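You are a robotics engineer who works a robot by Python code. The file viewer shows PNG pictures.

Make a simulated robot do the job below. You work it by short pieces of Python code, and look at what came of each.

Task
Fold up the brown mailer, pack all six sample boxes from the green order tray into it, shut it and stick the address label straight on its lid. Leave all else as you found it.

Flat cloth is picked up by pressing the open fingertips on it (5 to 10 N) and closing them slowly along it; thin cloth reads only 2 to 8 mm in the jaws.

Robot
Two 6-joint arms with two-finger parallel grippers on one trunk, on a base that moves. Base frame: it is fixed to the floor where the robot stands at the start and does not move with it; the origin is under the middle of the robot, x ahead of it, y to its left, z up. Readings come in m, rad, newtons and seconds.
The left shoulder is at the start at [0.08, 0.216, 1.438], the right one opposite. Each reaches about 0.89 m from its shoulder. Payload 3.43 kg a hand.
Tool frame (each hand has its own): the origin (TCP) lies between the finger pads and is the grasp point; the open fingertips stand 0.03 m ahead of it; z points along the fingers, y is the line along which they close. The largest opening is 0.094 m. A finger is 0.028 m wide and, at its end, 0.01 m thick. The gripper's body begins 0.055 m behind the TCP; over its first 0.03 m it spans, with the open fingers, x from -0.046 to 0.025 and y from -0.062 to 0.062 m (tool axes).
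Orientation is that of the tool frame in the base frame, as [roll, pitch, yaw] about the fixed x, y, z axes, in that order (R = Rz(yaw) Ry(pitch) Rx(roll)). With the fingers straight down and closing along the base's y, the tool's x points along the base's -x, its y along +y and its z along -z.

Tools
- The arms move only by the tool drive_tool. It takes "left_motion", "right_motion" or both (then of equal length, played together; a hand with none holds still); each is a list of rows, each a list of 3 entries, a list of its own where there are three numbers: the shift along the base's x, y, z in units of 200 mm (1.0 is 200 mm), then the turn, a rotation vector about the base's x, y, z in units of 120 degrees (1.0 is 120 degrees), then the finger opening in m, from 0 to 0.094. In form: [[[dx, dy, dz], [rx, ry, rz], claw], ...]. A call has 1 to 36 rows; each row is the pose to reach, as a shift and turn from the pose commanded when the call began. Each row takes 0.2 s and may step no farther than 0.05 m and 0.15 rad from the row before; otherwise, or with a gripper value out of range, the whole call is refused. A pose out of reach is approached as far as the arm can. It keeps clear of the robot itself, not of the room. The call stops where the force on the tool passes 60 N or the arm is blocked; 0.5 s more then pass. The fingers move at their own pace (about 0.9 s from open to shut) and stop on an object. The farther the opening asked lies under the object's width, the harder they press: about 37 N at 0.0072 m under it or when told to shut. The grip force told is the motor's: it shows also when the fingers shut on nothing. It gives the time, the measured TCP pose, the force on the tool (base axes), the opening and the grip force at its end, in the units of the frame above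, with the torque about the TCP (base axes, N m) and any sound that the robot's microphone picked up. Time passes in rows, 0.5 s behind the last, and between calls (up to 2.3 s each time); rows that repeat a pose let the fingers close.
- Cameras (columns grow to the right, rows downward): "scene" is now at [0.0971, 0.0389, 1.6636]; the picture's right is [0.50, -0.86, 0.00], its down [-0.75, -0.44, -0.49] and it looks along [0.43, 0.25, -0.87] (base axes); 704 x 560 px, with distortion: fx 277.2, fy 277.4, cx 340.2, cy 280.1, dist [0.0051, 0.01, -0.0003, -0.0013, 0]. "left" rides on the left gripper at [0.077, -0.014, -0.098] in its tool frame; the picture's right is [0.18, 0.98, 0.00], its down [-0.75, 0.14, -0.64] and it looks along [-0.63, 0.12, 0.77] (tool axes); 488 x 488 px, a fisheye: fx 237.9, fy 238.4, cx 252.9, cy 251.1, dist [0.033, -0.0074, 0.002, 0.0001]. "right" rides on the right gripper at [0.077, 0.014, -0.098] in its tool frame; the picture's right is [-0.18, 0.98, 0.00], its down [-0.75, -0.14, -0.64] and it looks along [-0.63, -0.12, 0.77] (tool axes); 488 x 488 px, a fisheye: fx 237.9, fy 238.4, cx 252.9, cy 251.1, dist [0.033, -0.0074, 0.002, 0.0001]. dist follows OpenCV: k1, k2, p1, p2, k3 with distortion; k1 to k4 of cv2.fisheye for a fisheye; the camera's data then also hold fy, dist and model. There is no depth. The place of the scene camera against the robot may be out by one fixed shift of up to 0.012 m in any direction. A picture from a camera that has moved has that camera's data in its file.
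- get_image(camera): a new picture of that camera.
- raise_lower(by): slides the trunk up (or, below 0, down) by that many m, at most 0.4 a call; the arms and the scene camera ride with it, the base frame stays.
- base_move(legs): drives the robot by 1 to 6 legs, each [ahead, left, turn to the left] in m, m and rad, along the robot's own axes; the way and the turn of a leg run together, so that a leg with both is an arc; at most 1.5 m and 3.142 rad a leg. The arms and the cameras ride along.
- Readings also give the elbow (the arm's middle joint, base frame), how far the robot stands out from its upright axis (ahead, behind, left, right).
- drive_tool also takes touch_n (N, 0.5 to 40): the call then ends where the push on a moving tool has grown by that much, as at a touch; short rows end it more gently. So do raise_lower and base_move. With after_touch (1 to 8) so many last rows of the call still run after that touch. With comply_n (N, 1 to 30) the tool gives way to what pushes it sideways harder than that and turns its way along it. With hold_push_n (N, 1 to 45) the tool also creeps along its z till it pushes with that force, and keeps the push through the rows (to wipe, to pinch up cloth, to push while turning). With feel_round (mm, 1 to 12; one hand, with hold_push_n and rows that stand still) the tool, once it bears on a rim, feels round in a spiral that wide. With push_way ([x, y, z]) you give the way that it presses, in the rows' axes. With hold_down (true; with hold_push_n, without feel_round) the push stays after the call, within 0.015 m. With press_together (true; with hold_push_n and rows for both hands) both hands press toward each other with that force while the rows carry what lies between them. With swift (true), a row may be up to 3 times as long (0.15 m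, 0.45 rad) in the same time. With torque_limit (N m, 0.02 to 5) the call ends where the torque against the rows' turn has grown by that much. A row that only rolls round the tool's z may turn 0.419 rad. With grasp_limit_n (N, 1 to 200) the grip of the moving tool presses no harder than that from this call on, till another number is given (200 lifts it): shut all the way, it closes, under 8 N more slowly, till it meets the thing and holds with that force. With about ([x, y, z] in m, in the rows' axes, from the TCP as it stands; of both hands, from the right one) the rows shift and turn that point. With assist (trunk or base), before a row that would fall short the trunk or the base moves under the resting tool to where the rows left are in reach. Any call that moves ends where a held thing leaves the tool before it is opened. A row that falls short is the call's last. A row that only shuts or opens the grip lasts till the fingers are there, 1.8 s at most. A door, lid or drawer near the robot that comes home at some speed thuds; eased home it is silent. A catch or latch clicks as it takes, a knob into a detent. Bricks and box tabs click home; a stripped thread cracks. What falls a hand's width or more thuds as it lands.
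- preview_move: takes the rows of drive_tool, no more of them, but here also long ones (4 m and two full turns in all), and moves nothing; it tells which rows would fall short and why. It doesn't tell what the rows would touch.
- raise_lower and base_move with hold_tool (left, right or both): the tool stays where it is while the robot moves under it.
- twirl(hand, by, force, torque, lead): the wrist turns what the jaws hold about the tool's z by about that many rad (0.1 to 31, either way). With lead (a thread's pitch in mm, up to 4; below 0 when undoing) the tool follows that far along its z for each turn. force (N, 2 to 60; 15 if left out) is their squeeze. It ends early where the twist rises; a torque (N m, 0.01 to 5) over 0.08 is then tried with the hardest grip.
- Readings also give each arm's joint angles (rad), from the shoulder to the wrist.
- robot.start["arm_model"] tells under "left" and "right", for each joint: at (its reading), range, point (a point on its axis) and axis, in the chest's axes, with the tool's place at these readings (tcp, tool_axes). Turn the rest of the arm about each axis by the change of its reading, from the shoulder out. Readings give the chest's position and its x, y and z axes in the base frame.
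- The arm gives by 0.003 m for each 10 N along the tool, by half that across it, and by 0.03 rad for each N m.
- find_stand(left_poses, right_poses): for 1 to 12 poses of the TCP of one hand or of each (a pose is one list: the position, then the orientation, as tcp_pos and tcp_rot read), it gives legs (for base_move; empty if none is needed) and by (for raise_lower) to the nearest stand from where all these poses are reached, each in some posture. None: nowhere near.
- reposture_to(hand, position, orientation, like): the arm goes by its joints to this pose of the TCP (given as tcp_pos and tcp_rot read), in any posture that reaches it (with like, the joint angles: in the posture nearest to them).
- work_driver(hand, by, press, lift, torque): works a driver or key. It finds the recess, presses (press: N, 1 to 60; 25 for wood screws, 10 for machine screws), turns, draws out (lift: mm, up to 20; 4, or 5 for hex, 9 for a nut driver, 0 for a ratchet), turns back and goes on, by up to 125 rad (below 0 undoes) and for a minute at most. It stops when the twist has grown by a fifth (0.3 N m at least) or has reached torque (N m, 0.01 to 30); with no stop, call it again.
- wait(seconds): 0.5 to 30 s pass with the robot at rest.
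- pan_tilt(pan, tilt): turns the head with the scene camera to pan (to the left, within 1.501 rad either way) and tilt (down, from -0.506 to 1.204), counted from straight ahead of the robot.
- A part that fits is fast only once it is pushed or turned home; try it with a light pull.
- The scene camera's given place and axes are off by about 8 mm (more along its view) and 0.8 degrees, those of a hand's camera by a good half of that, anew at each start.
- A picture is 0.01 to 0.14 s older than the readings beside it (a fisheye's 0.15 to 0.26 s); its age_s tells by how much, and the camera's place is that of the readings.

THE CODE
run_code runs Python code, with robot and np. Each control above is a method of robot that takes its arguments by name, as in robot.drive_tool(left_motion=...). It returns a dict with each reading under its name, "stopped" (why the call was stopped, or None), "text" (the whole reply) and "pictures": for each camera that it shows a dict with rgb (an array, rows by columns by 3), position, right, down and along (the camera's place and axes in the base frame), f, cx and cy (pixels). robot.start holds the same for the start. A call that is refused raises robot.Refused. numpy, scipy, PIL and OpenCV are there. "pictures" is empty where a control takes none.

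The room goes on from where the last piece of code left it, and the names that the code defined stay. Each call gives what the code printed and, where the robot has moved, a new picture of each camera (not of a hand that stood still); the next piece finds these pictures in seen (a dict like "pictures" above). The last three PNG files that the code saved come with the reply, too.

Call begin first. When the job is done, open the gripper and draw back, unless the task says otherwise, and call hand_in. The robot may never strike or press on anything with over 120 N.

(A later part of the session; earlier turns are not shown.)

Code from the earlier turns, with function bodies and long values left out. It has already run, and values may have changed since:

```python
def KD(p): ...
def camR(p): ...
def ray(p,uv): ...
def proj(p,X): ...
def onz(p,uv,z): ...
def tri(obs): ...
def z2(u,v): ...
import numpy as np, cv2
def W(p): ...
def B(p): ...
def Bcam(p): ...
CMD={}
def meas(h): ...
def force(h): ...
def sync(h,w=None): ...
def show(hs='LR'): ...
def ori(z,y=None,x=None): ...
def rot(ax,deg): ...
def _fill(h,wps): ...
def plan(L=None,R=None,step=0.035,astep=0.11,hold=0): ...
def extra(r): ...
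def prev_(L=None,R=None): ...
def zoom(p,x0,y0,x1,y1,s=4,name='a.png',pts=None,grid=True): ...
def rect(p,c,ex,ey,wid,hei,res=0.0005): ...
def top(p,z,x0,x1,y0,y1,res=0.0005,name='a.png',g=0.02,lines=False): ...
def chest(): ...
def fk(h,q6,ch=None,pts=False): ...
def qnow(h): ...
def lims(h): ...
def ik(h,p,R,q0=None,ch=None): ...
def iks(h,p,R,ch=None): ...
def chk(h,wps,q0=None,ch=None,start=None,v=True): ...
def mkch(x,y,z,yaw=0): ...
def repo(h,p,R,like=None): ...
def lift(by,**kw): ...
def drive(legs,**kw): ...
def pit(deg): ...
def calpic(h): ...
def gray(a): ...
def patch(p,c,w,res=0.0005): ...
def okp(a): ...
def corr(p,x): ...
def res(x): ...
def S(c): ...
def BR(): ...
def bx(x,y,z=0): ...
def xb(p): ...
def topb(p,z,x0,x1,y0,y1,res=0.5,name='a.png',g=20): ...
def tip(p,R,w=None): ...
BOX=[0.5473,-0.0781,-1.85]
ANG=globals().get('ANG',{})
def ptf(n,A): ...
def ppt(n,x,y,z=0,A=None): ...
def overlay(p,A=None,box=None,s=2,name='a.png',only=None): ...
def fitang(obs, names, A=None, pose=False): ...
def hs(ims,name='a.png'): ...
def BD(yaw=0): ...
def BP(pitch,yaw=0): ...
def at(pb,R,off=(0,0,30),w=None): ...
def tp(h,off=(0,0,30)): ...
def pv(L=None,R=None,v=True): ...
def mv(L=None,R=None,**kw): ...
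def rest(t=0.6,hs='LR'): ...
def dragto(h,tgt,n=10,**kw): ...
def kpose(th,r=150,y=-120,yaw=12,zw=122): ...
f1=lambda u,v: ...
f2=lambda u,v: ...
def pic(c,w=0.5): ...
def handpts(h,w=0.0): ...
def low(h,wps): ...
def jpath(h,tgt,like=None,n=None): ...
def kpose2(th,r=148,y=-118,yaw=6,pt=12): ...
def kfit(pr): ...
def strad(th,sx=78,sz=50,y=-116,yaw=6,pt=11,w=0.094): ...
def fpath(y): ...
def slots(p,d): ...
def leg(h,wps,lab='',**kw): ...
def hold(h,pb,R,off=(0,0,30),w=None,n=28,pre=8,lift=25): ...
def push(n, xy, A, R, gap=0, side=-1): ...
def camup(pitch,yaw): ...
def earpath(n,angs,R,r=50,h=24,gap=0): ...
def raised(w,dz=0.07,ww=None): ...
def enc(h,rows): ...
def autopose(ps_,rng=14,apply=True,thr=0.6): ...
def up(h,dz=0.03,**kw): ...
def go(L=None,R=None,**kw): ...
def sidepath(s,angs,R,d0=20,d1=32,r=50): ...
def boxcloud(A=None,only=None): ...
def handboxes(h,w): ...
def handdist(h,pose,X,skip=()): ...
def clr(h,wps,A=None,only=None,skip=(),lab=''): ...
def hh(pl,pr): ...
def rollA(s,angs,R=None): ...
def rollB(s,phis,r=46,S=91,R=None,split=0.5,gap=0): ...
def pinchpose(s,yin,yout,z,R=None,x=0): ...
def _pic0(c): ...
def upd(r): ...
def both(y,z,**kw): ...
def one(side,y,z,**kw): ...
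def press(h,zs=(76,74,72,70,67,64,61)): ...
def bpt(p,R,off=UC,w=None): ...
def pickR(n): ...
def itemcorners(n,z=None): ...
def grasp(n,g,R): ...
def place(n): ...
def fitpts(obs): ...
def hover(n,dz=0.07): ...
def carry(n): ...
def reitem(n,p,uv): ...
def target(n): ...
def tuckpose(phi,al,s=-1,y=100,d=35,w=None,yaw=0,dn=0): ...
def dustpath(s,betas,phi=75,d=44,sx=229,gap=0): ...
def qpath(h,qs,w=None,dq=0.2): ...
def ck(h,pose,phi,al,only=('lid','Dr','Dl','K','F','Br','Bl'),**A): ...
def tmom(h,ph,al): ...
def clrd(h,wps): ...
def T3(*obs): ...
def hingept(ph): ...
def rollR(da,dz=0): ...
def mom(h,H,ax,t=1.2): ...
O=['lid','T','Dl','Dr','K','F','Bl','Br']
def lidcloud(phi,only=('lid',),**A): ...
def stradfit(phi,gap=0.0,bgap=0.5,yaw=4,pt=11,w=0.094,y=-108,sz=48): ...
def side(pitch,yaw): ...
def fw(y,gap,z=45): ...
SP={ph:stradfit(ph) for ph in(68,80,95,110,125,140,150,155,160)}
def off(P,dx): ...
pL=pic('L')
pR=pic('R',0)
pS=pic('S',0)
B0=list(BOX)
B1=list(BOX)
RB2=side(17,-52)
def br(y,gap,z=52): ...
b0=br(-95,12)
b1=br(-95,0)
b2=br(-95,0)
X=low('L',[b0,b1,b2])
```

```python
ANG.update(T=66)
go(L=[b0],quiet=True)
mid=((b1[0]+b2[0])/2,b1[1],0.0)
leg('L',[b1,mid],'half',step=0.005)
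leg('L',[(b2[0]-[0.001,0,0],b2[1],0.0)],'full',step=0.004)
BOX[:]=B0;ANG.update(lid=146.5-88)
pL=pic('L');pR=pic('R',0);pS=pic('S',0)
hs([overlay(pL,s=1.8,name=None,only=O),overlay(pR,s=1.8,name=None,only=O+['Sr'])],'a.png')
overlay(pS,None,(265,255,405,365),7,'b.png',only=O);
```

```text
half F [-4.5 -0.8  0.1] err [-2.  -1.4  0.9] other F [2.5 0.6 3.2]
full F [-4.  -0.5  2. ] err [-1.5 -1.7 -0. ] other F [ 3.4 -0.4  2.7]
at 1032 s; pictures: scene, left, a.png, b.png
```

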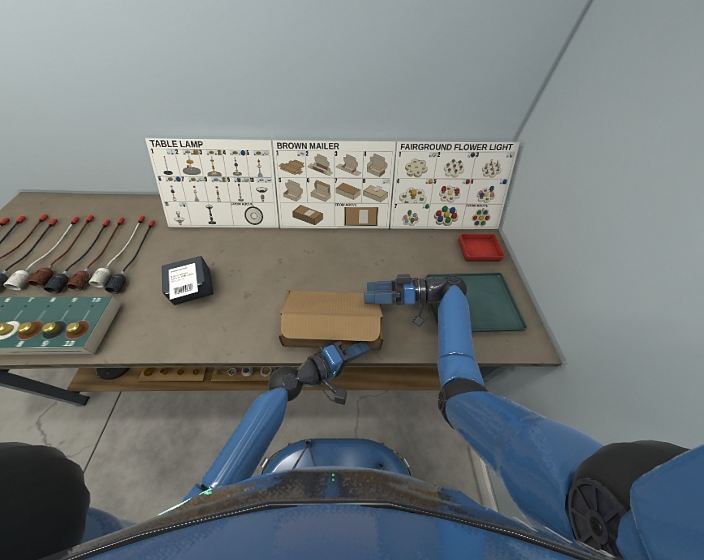

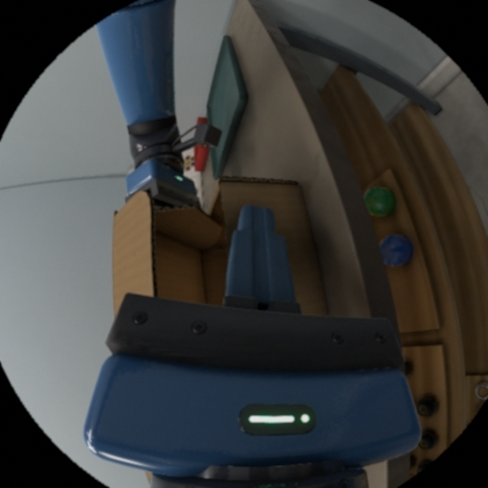

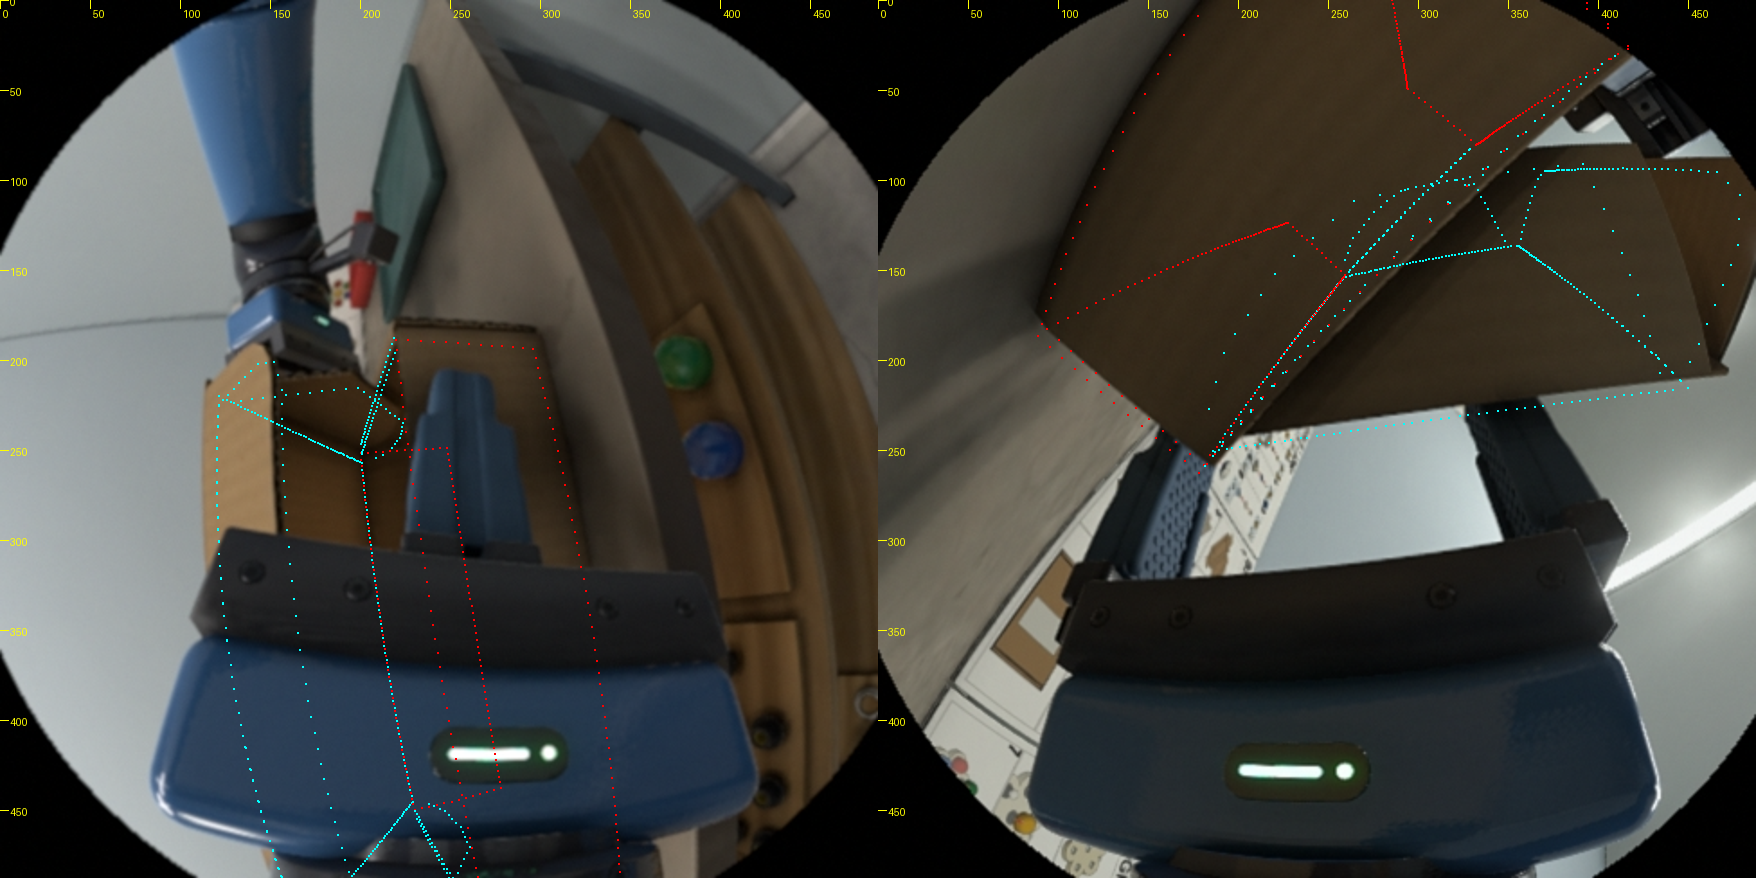

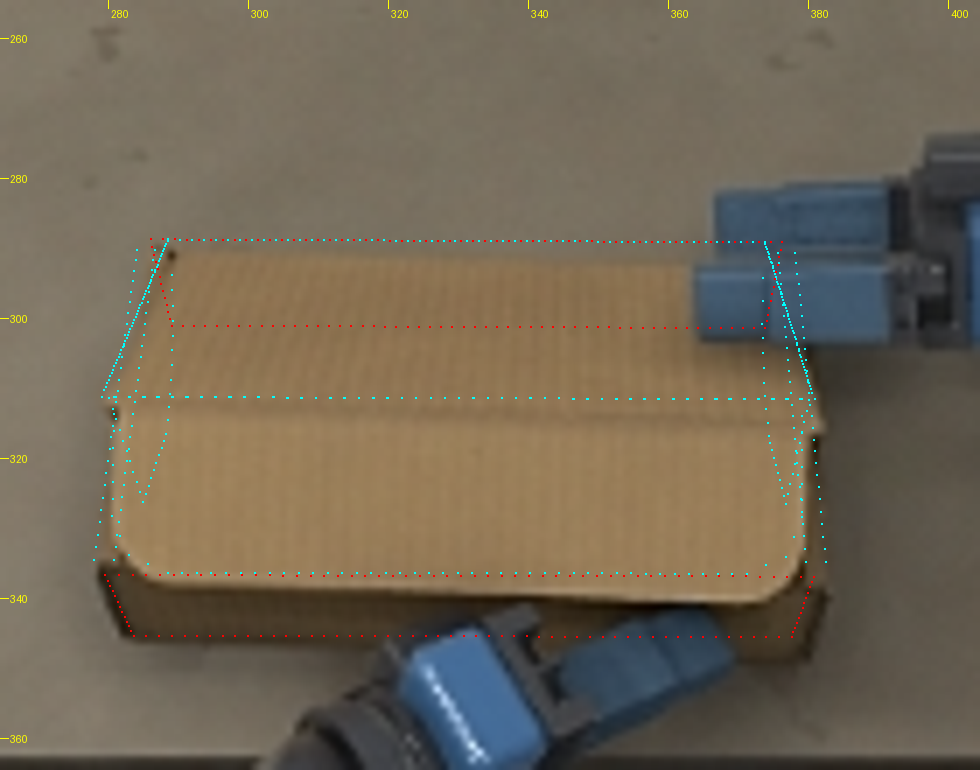

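```python
fitpts([(pS,(-76,140,70),(278.3,335)),(pS,(-76,-140,70),(383,339)),(pS,(-75,140,1),(282,345.5)),(pS,(-75,-140,1),(380,349)),(pS,(76,135,69),(288.5,290.3)),(pL,(-76,-141,70),(219,177)),(pL,(-75,-141,1),(298,182)),(pR,(76,-141,1),(87,175)),(pR,(77,-141,69),(185,258))])
fitang([(pR,'lid',(286,-127.5),(472,206)),(pS,'lid',(286,-127.5),(382,315.5)),(pS,'lid',(286,127.5),(279.5,313)),(pL,'lid',(286,-127.5),(114,211)),(pL,'T',(348,-103),(152,207)),(pS,'T',(348,0),(330,339))],['lid','T'])
print('lid corner',T3((pR,(472,206)),(pL,(114,211))),ppt('lid',286,-127.5))
hs([overlay(pL,None,(90,160,320,330),4,None,only=O),overlay(pR,None,(258,20,488,260),3,None,only=O+['Sr'])],'a.png')
```

```text
BOX [ 0.568  -0.0735 -1.8265] shift [-6.8 -0.5 -1.6] res [-1.4  1.9 -0.6  0.9 -0.9  1.1 -0.9  0.4 -1.7 -0.9  0.6 -0.3  2.7  0.1 -0.3  1.2 -0.9  0.5]
{'lid': np.float64(58.2), 'T': np.float64(64.4)} BOX [ 0.568  -0.0735 -1.8265] res [-8.3 -2.3 -1.1 -0.5 -1.  -0.9  4.2  4.2 -1.   4.9 -1.1 -0.2]
lid corner [ -47.3 -129.7  151.5] [ -44.2101 -127.5     148.539 ]
at 1032 s; pictures: a.png
```

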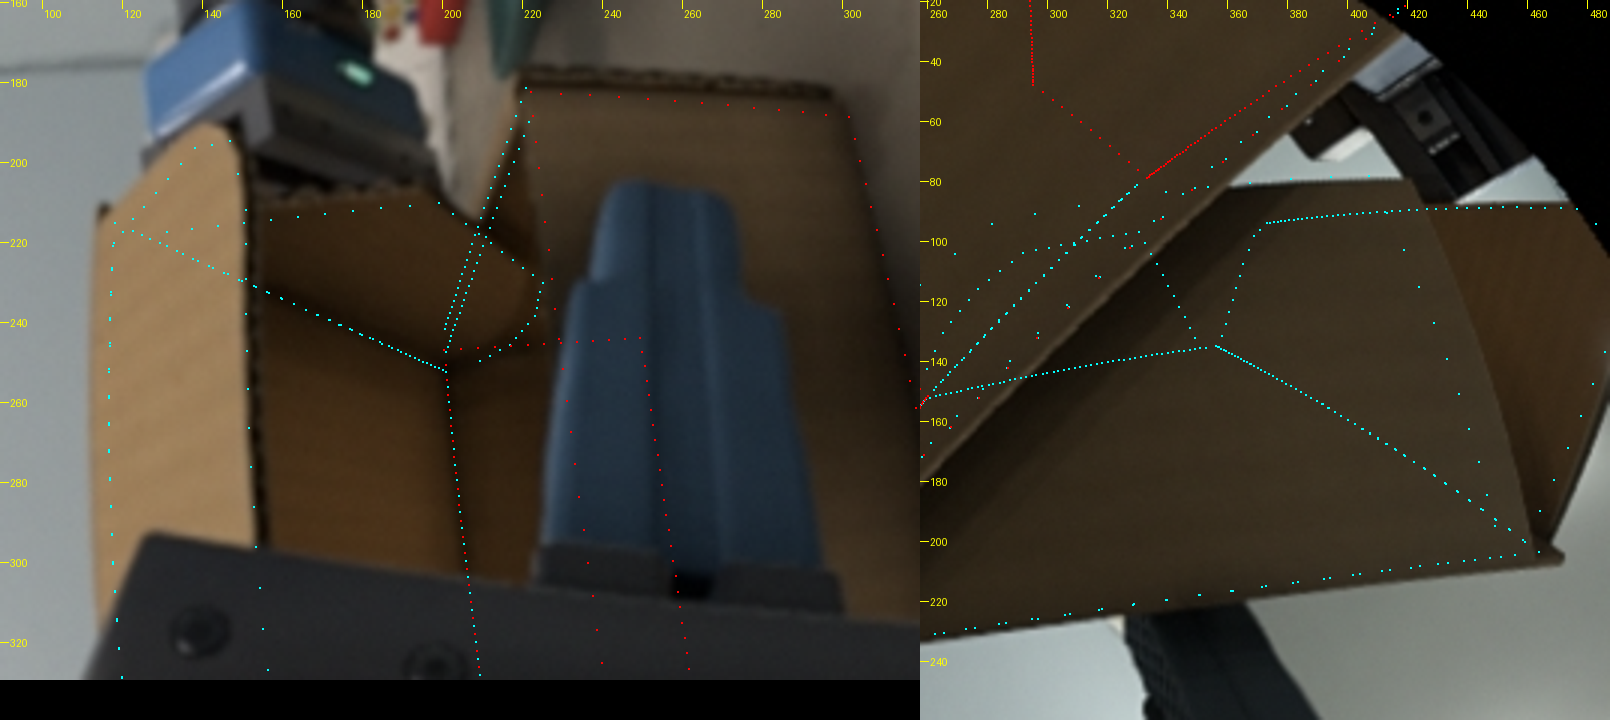

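```python
pb=meas('L')[0].copy()
for k in range(3):
    go(L=[(CMD['L'][0]+[0.003,0,0],)],hold=3,quiet=True);print(k,force('L').round(1),force('R').round(1),((meas('L')[0]-pb)*1000).round(1))
    if force('L')[0]<-6.5: break
go(L=[(CMD['L'][0]+[-0.003,0,0],)],quiet=True)
go(L=[(CMD['L'][0]+[-0.055,0.01,0],)],step=0.012,hold=1,quiet=True)
pL=pic('L');pR=pic('R',0);pS=pic('S',0);show()
hs([overlay(pL,s=1.8,name=None,only=O),overlay(pR,s=1.8,name=None,only=O+['Sr'])],'a.png')
overlay(pS,None,(265,255,405,365),7,'b.png',only=O);
```

```text
0 [-3.7 -1.5  1. ] [ 1.9 -0.3  1.7] [2.1 0.  0.7]
1 [-3.8 -0.8  0.6] [2.6 0.7 2.1] [6.2 0.9 1.2]
2 [-3.8 -0.4  1.2] [2.2 1.1 0.9] [8.9 0.4 0. ]
t 1037.0 stopped: None 
  L p [ 0.4179 -0.1343  0.8221] z [ 0.5  -0.82 -0.29] y [-0.15  0.25 -0.96] F [-0.2  0.1  0.2] T [-0.01  0.02 -0.01] w 0.0002 g 26.2 err [ 0.3 -1.1  1.2] q [-0.54 -0.46  1.92  1.16 -0.51  0.31]
  R p [ 0.6244 -0.2     0.8573] z [ 0.07  0.98 -0.19] y [-0.77  0.18  0.62] F [1.1 0.  2.1] T [ 0.05  0.1  -0.03] w 0.094 g 0.0 err [-0.4  0.1  1. ] q [ 0.21  0.31  1.17  1.37 -1.69 -1.  ]
at 1037 s; pictures: scene, left, a.png, b.png
```

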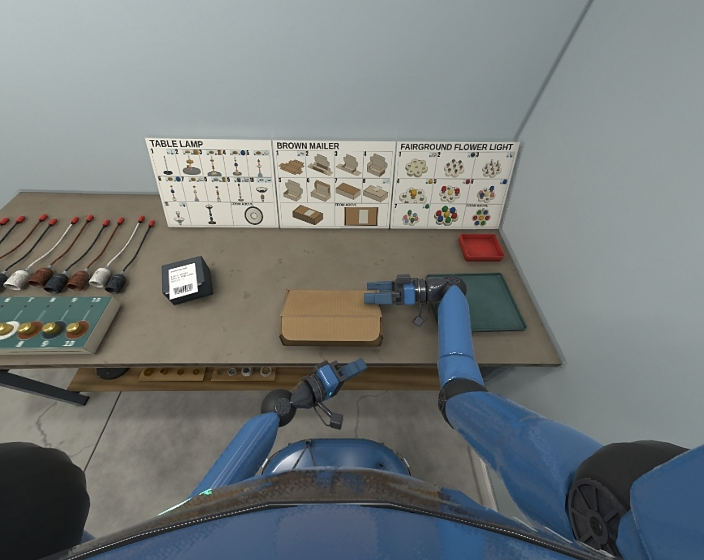

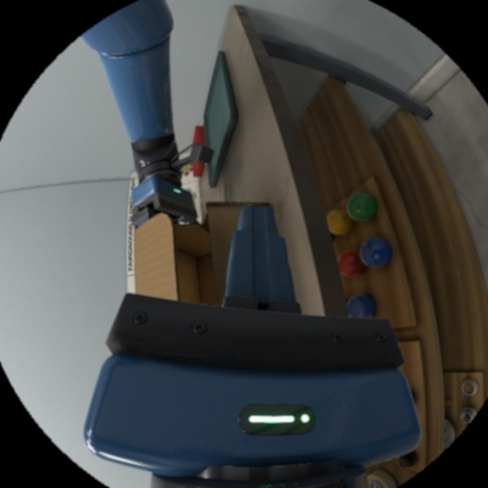

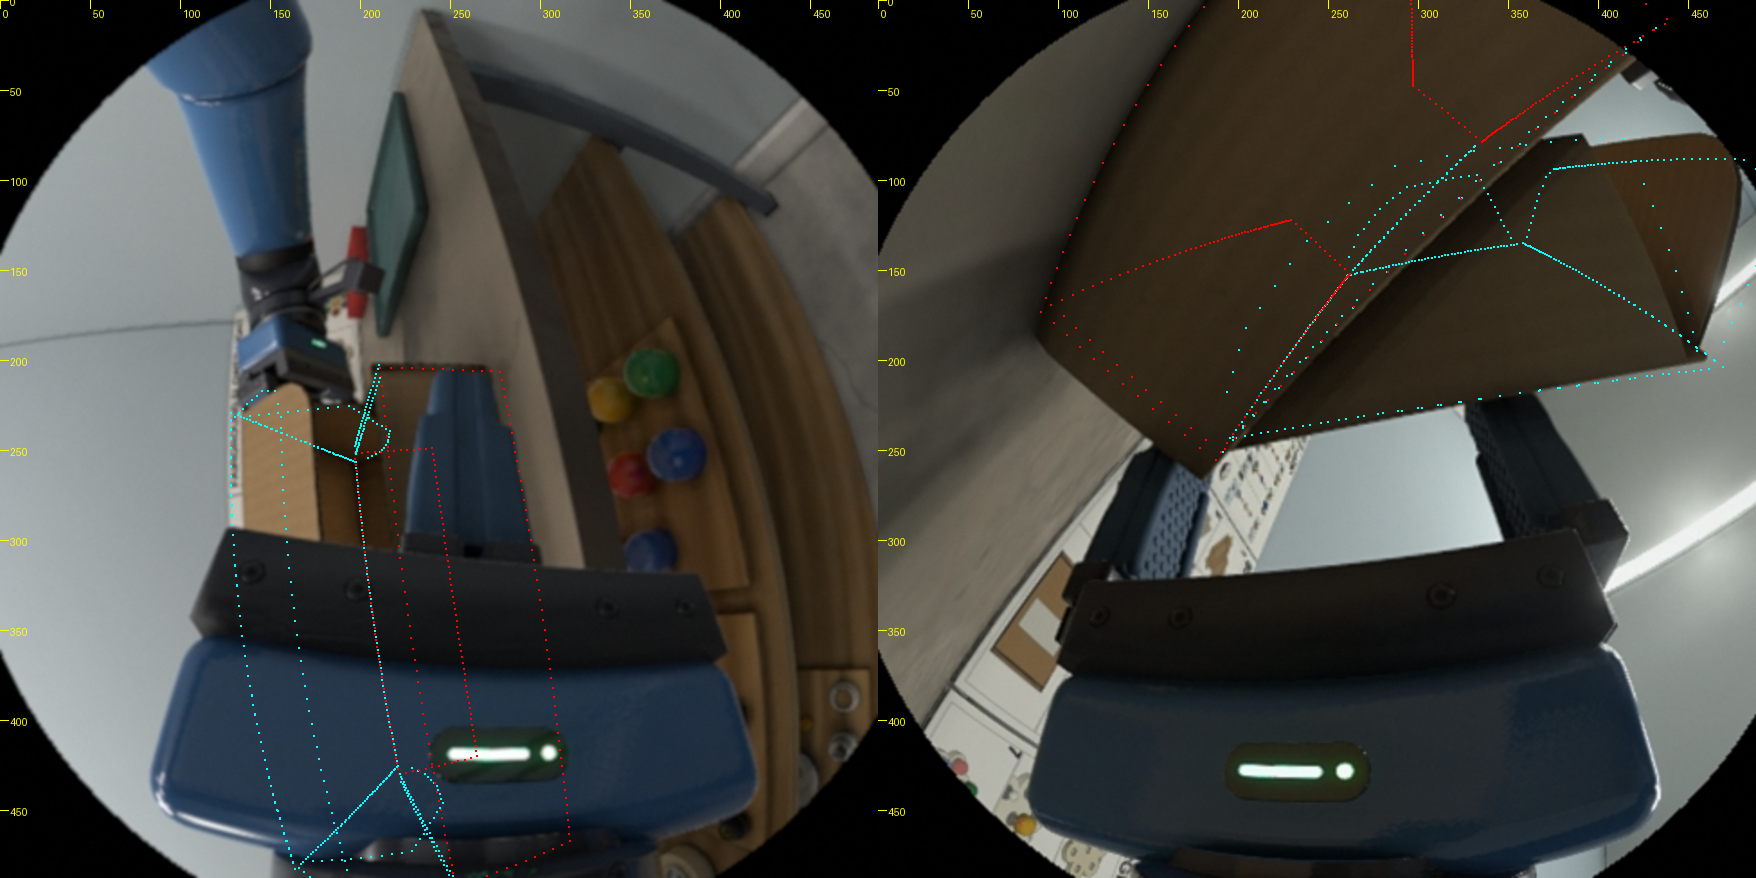

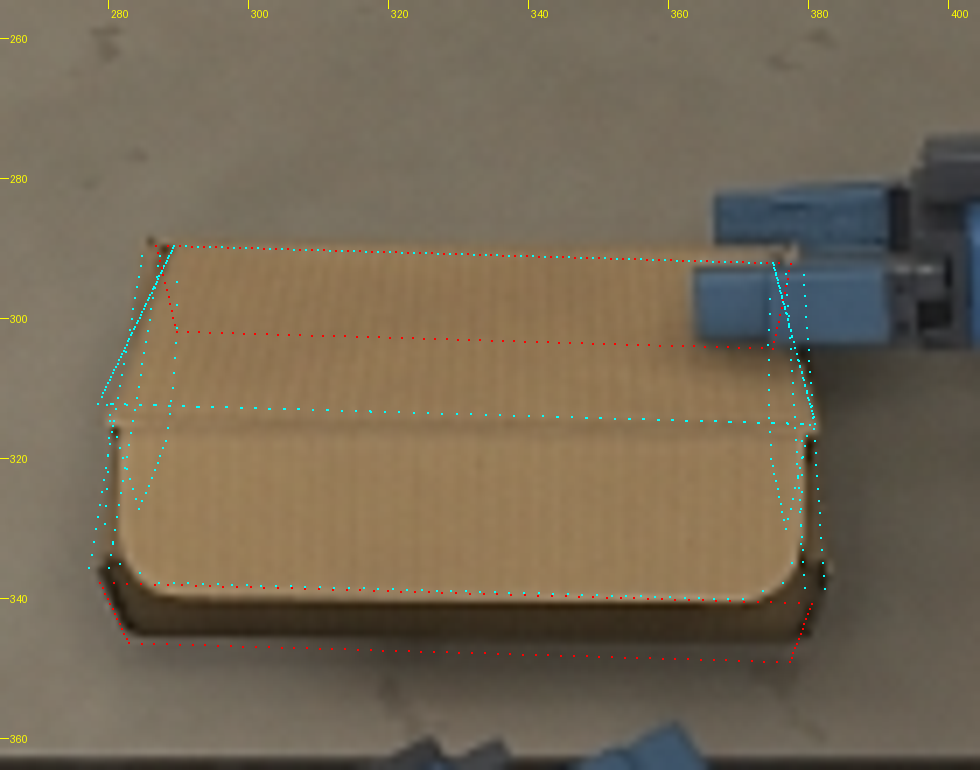

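```python
fitpts([(pS,(-76,140,70),(278.5,334.5)),(pS,(-76,-140,70),(382.7,335)),(pS,(-75,140,1),(282.5,345)),(pS,(-75,-140,1),(380,345.5)),(pS,(77,138,69),(286,289)),(pL,(-76,-141,70),(207,202)),(pL,(-75,-141,1),(275,203)),(pR,(76,-141,1),(87,187)),(pR,(77,-141,69),(181,267))])
fitang([(pR,'lid',(288,-127.5),(459,199)),(pS,'lid',(288,-127.5),(381.5,316)),(pS,'lid',(288,127.5),(279.7,315)),(pL,'T',(348,-103),(173,225)),(pS,'T',(348,0),(330,340.3)),(pR,'Dr',(258,-187),(391,74))],['lid','T'])
PH=ANG['lid']+88;print(PH)
def tk(ph,al,d=39,y=-90,gap=0):
    t=push('T',(286+d,y),dict(lid=ph-88,T=al),RB2,gap=gap);return (t[0],t[1],0.0)
a0=tk(PH,ANG['T'],gap=18);pre=np.array([CMD['L'][0][0],a0[0][1]+0.005,a0[0][2]])
wl=[(pre,),a0];c=clr('L',wl)
for ph,al in((PH,70),(PH,85),(PH,100),(PH,106),(156,105),(160,102)):
    t=tk(ph,al);X,N=boxcloud(dict(lid=ph-88,T=al));d=handdist('L',t,X,('tip+','tip-'));X2,_=boxcloud(None,('F',))
    print(round(ph),al,'tip',xb(t[0]+0.03*t[1][:,2]).round(0),'flap edge',ppt('T',348,0,0,dict(ANG,lid=ph-88,T=al)).round(1),round(d[0],1),d[1],N[d[2]],'F',round(handdist('L',t,X2)[0],1),hh(t,CMD['R']))
if c>8 and pv(L=wl+[tk(PH,al) for al in(70,85,100,106)]):
    go(L=wl,quiet=True)
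    leg('L',[tk(PH,al) for al in(66,75,85)],'85',step=0.005)
    leg('L',[tk(PH,al) for al in(95,105)],'105',step=0.005)
    ANG.update(T=103)
    pL=pic('L');pR=pic('R',0);pS=pic('S',0)
    hs([overlay(pL,None,(90,120,320,330),4,None,only=O),overlay(pR,None,(228,0,488,260),3.3,None,only=O+['Sr'])],'a.png')
    overlay(pS,None,(265,255,405,365),7,'b.png',only=O)
```

```text
BOX [ 0.574  -0.0732 -0.5831] shift [6.  0.3 1.2] res [-1.   1.5 -0.1  1.9 -0.8  0.7 -0.7  1.  -0.8 -0.7  0.4  0.3 -1.8  0.4 -1.3  0.1 -0.9 -0.7]
{'lid': np.float64(61.5), 'T': np.float64(66.7)} BOX [ 0.574  -0.0732 -0.5831] res [ 3.  -0.5 -0.7 -0.7 -0.7 -0.7 -1.7  6.7 -0.2 -1.3 -1.3 -0.8]
149.47577891544938
  clr  L 18.8 tip+ T row 14 / 15 | over bench minz 110
149 70 tip [-88. -90. 128.] flap edge [-96.4   0.  102.2] 12.4 f+ T F 47.8 (77.9, 'tip-')
149 85 tip [-83. -90. 119.] flap edge [-84.6   0.   91.1] 14.2 f+ T F 39.2 (72.3, 'tip-')
149 100 tip [-76. -90. 110.] flap edge [-70.3   0.   83.5] 15.2 f+ T F 29.2 (63.6, 'tip-')
149 106 tip [-72. -90. 107.] flap edge [-64.1   0.   81.6] 15.4 f+ T F 24.7 (59.5, 'tip-')
156 105 tip [-75. -90.  90.] flap edge [-65.8   0.   65.7] 15.1 f- T F 12.0 (64.8, 'tip-')
160 102 tip [-79. -90.  81.] flap edge [-68.5   0.   56.2] 7.1 f+ F F 2.6 (70.8, 'tip-')
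  preview: every row is in reach
85 F [-1.4 -0.6  1.3] err [-1.2 -1.3  1.5] other F [-0.1  0.1  0.5]
105 F [-5.  -0.5  1.7] err [-2.2 -2.4  1.5] other F [ 2.8  0.1 -0.8]
at 1043 s; pictures: scene, left, a.png, b.png
```

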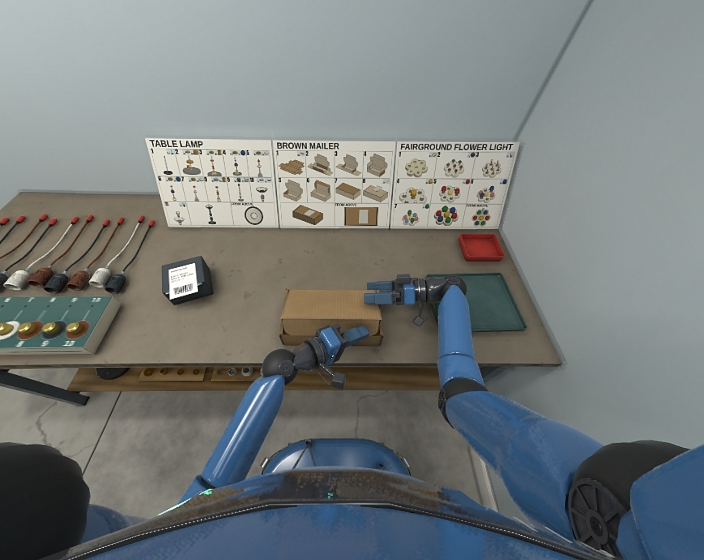

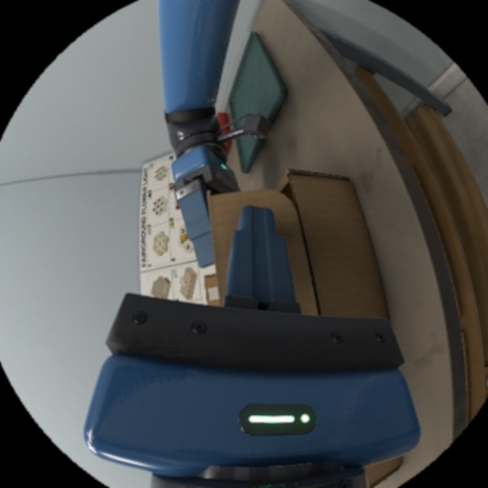

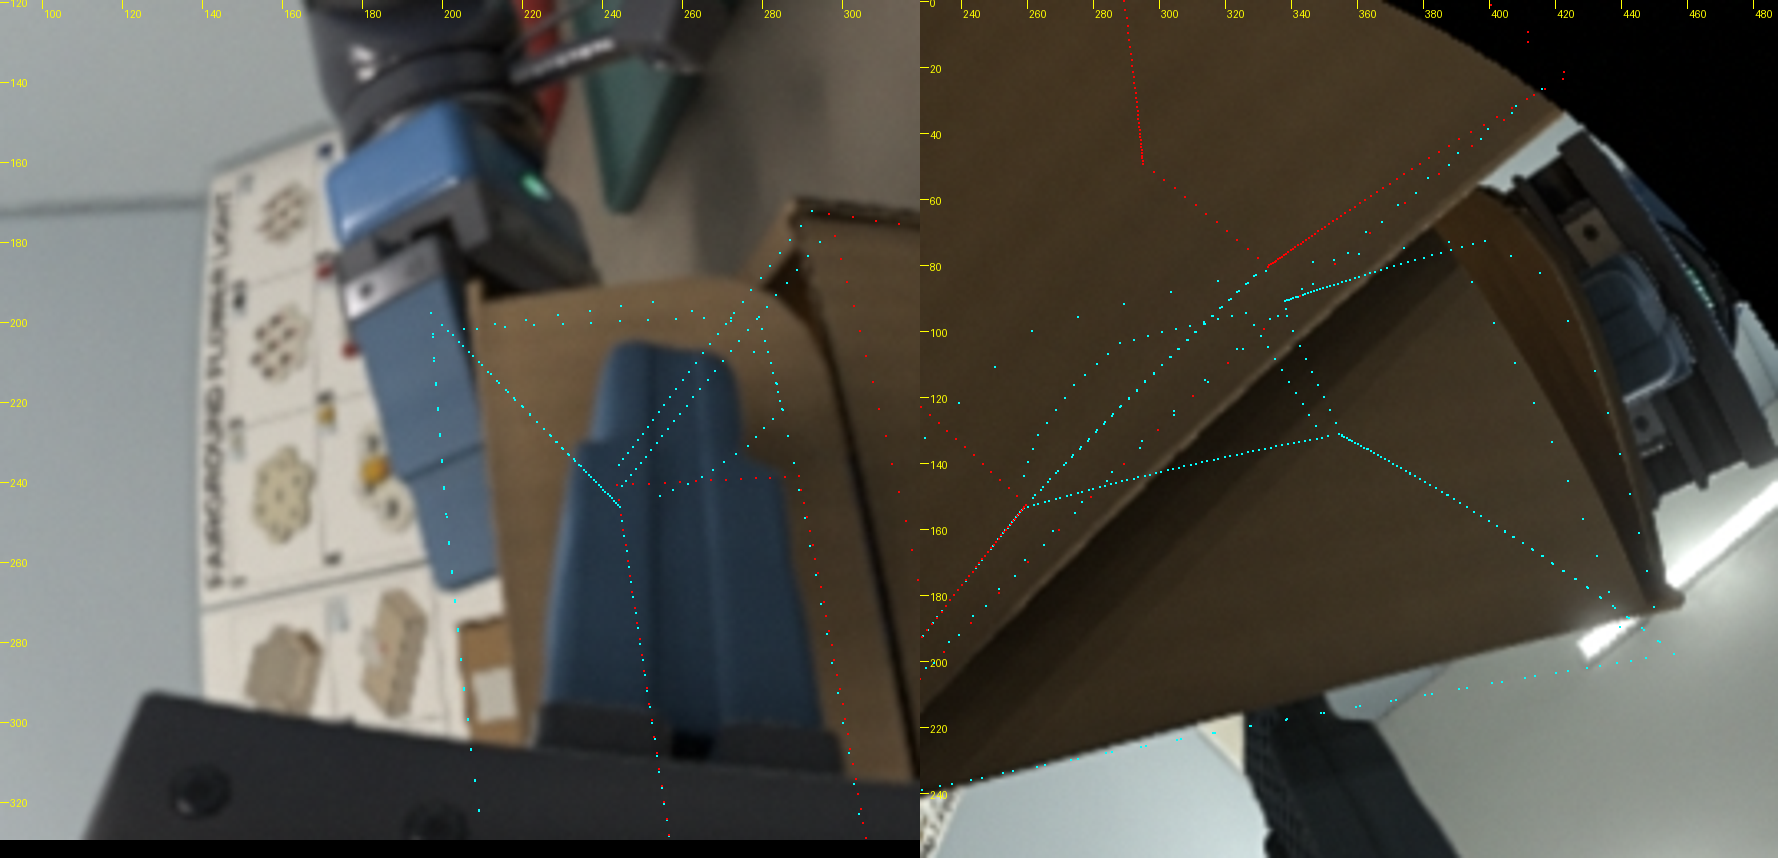

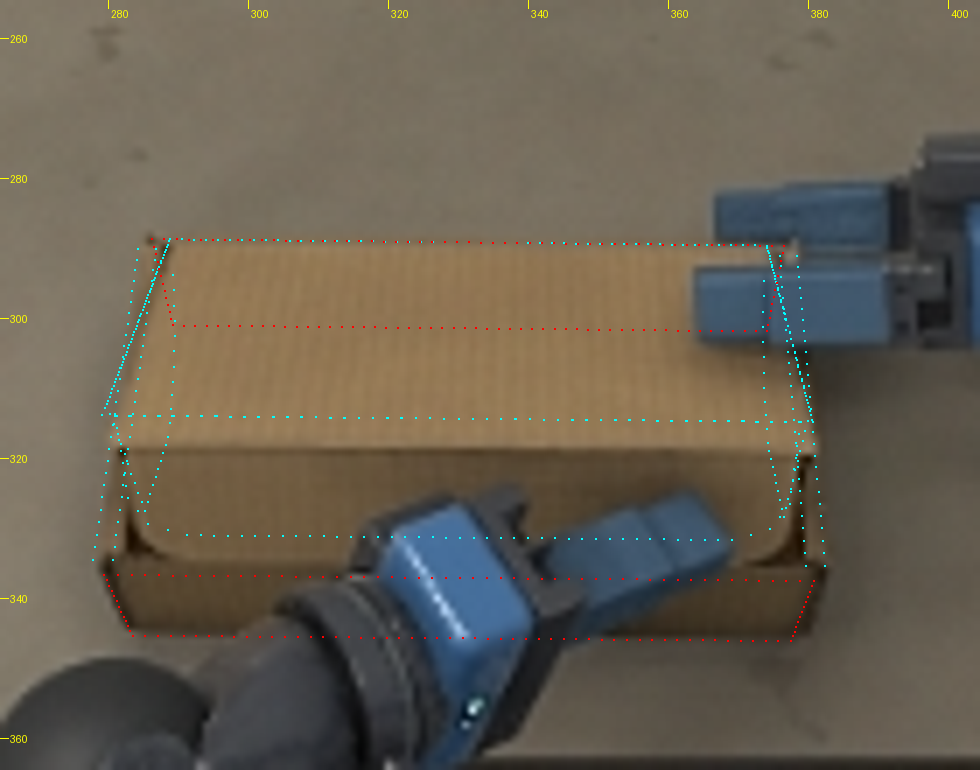

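```python
hs([zoom(pL,255,160,345,320,6,None),zoom(pS,272,310,392,352,9,None)],'a.png')
fitang([(pR,'lid',(288,-127.5),(458,181.5)),(pS,'lid',(288,-127.5),(381.3,319.5)),(pS,'lid',(288,127.5),(279.7,319)),(pL,'T',(348,-95),(296,209)),(pL,'T',(348,-40),(317,310)),(pR,'T',(328,-123),(423,80))],['lid','T'])
print(ppt('T',348,0),ppt('F',-142,0),xb(pL['position']))
```

```text
{'lid': np.float64(65.8), 'T': np.float64(97.7)} BOX [ 0.574  -0.0732 -0.5831] res [  1.6  -6.   -0.9  -0.6  -0.4  -1.    5.1  13.1   0.1 -11.1   5.8   6.8]
[-73.4211   0.      73.1316] [-77.5588   0.      68.9068] [-207.7366  -35.3061  162.5638]
at 1043 s; pictures: a.png
```

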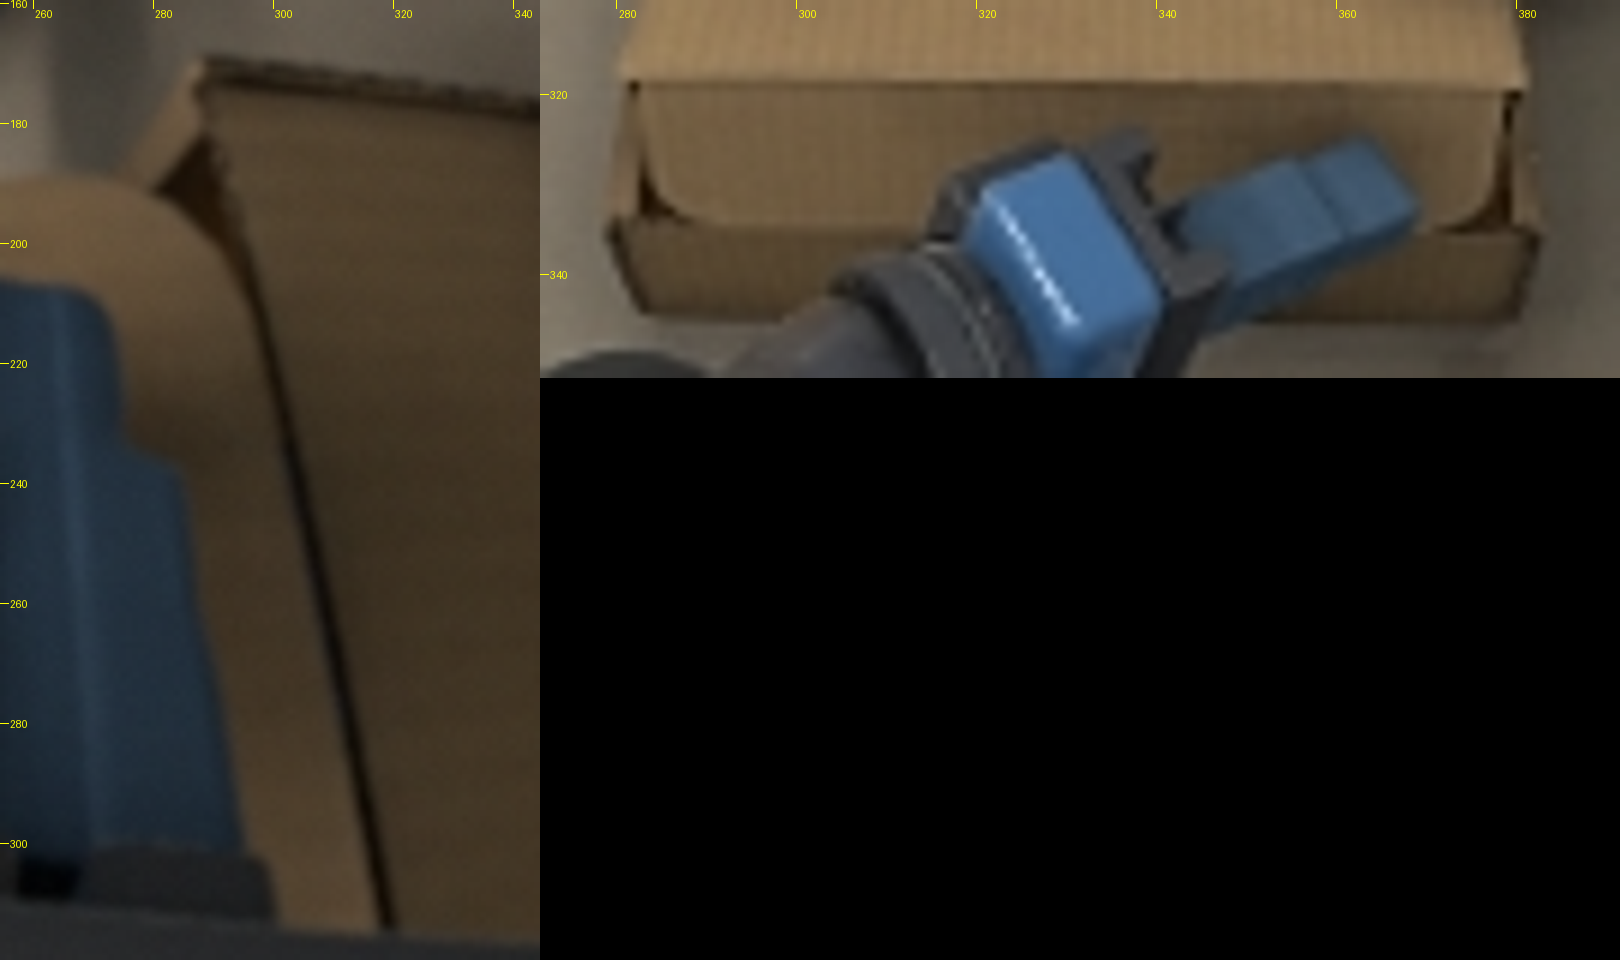

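```python
leg('L',[(CMD['L'][0]+[0.004,0,0.0],)],'in',step=0.002)
pL=pic('L');pR=pic('R',0);pS=pic('S',0);show()
hs([zoom(pL,255,160,345,320,5,None),zoom(pS,272,310,392,352,8,None),zoom(pR,360,20,480,200,4,None)],'a.png')
```

```text
in F [-5.2  0.1  1.4] err [-2.2 -0.7 -0.3] other F [ 3.2 -0.7 -0.3]
t 1044.4 stopped: None 
  L p [ 0.4876 -0.1386  0.8762] z [ 0.49 -0.82 -0.29] y [-0.15  0.25 -0.96] F [-3.9 -0.9  0.8] T [-0.04 -0.   -0.09] w 0.0002 g 26.2 err [-2.2 -0.7 -0.3] q [-0.41 -0.3   1.99  0.97 -0.74  0.54]
  R p [ 0.6258 -0.1996  0.8561] z [ 0.07  0.98 -0.19] y [-0.77  0.18  0.61] F [ 4.4 -0.3  0.1] T [0.02 0.01 0.03] w 0.094 g 0.0 err [ 1.   0.5 -0.2] q [ 0.21  0.32  1.17  1.37 -1.69 -1.01]
at 1044 s; pictures: scene, left, a.png
```

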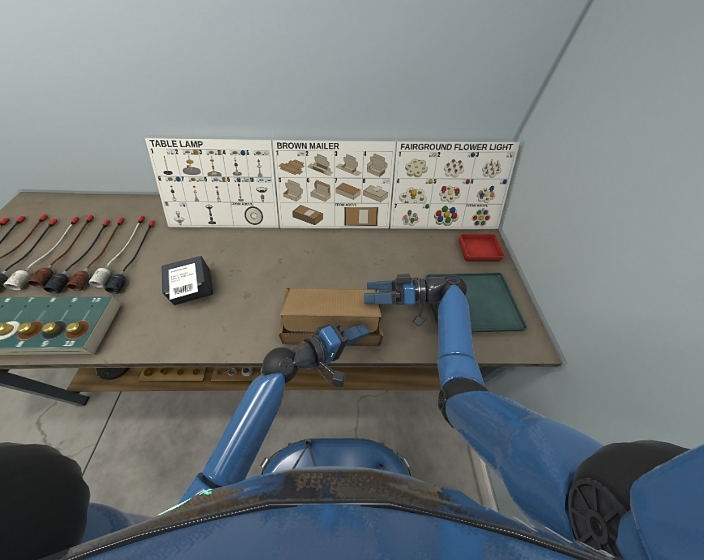

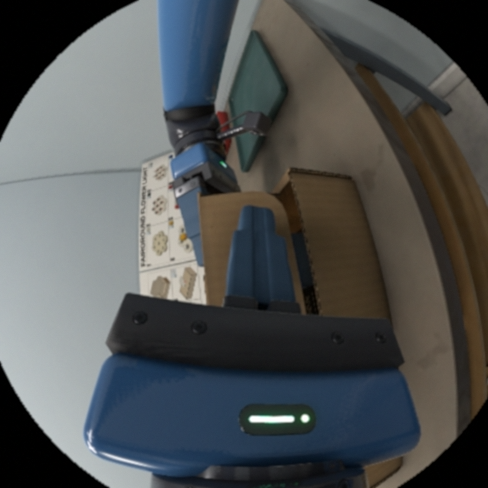

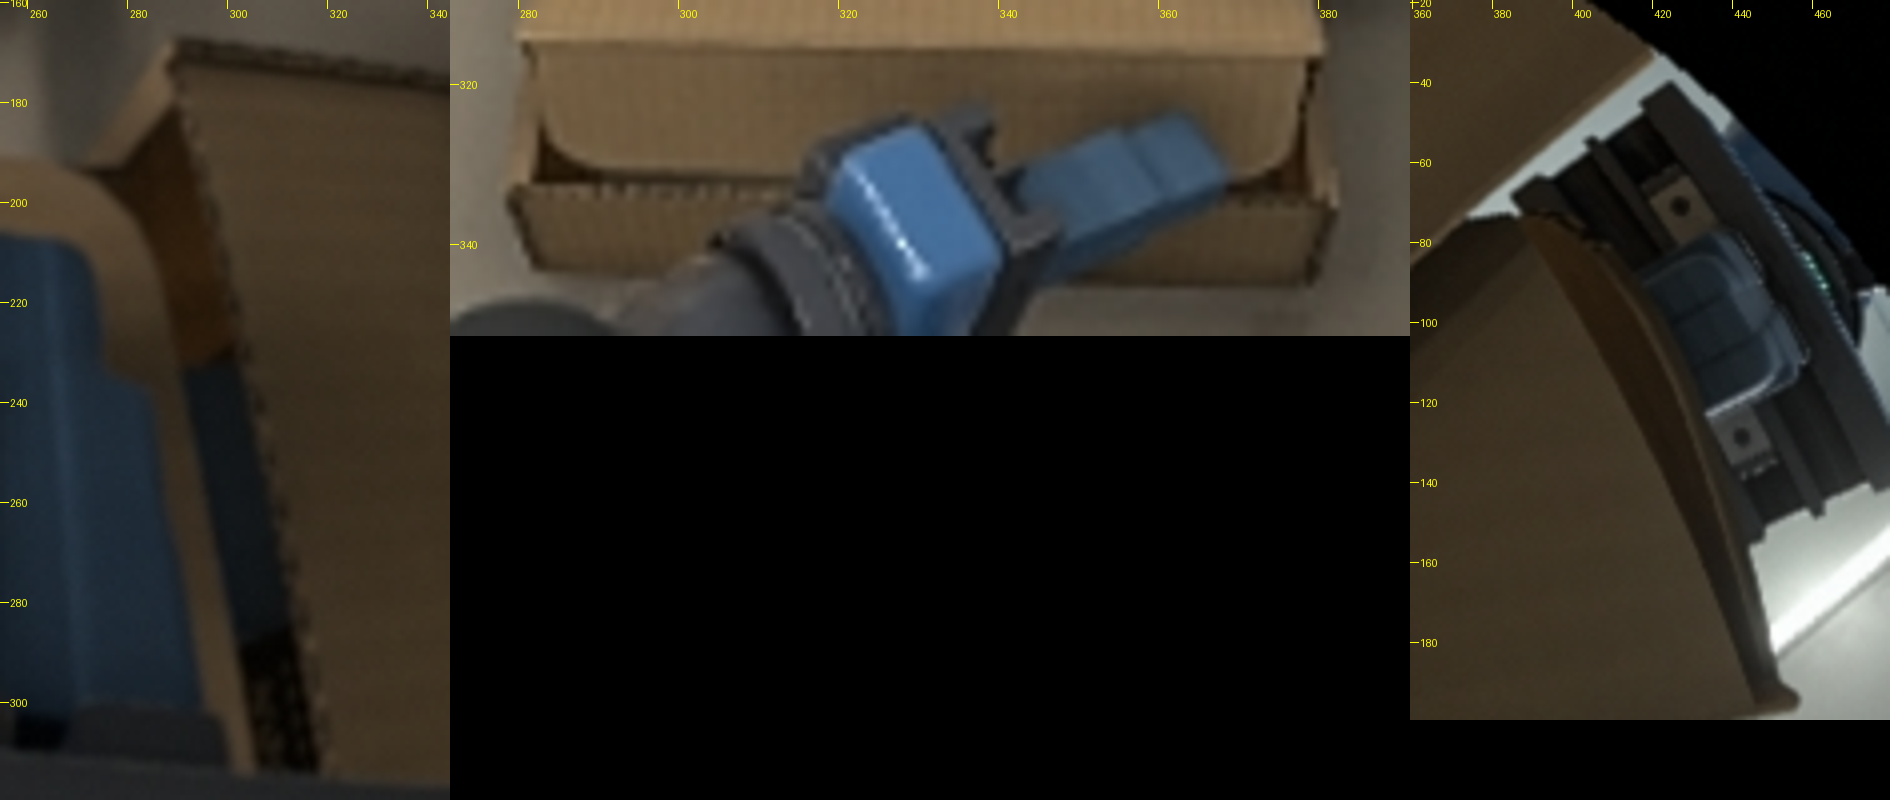

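```python
B2=list(BOX);BOX[:]=B0
SQ={ph:stradfit(ph)[0] for ph in(152,154,157,160,163)};BOX[:]=B2
go(L=[(CMD['L'][0]+[0.003,0,-0.002],)],R=[SQ[152]],step=0.002,hold=3)
pL=pic('L');pR=pic('R',0);pS=pic('S',0)
hs([zoom(pL,255,160,345,320,5,None),zoom(pS,272,310,392,352,8,None),zoom(pR,360,20,480,200,4,None)],'a.png')
```

```text
t 1045.5 stopped: None 
  L p [ 0.4904 -0.1382  0.8735] z [ 0.49 -0.82 -0.29] y [-0.15  0.25 -0.96] F [-6.   0.3  0.4] T [-0.03  0.07 -0.08] w 0.0002 g 26.4 err [-2.4 -0.3 -1. ] q [-0.4  -0.29  1.98  0.98 -0.74  0.53]
  R p [ 0.6252 -0.1996  0.8561] z [ 0.07  0.98 -0.18] y [-0.79  0.17  0.59] F [5.  0.3 0.9] T [ 0.14  0.01 -0.05] w 0.094 g 0.0 err [1.6 0.6 0.7] q [ 0.22  0.31  1.16  1.37 -1.69 -1.04]
at 1046 s; pictures: scene, a.png
```

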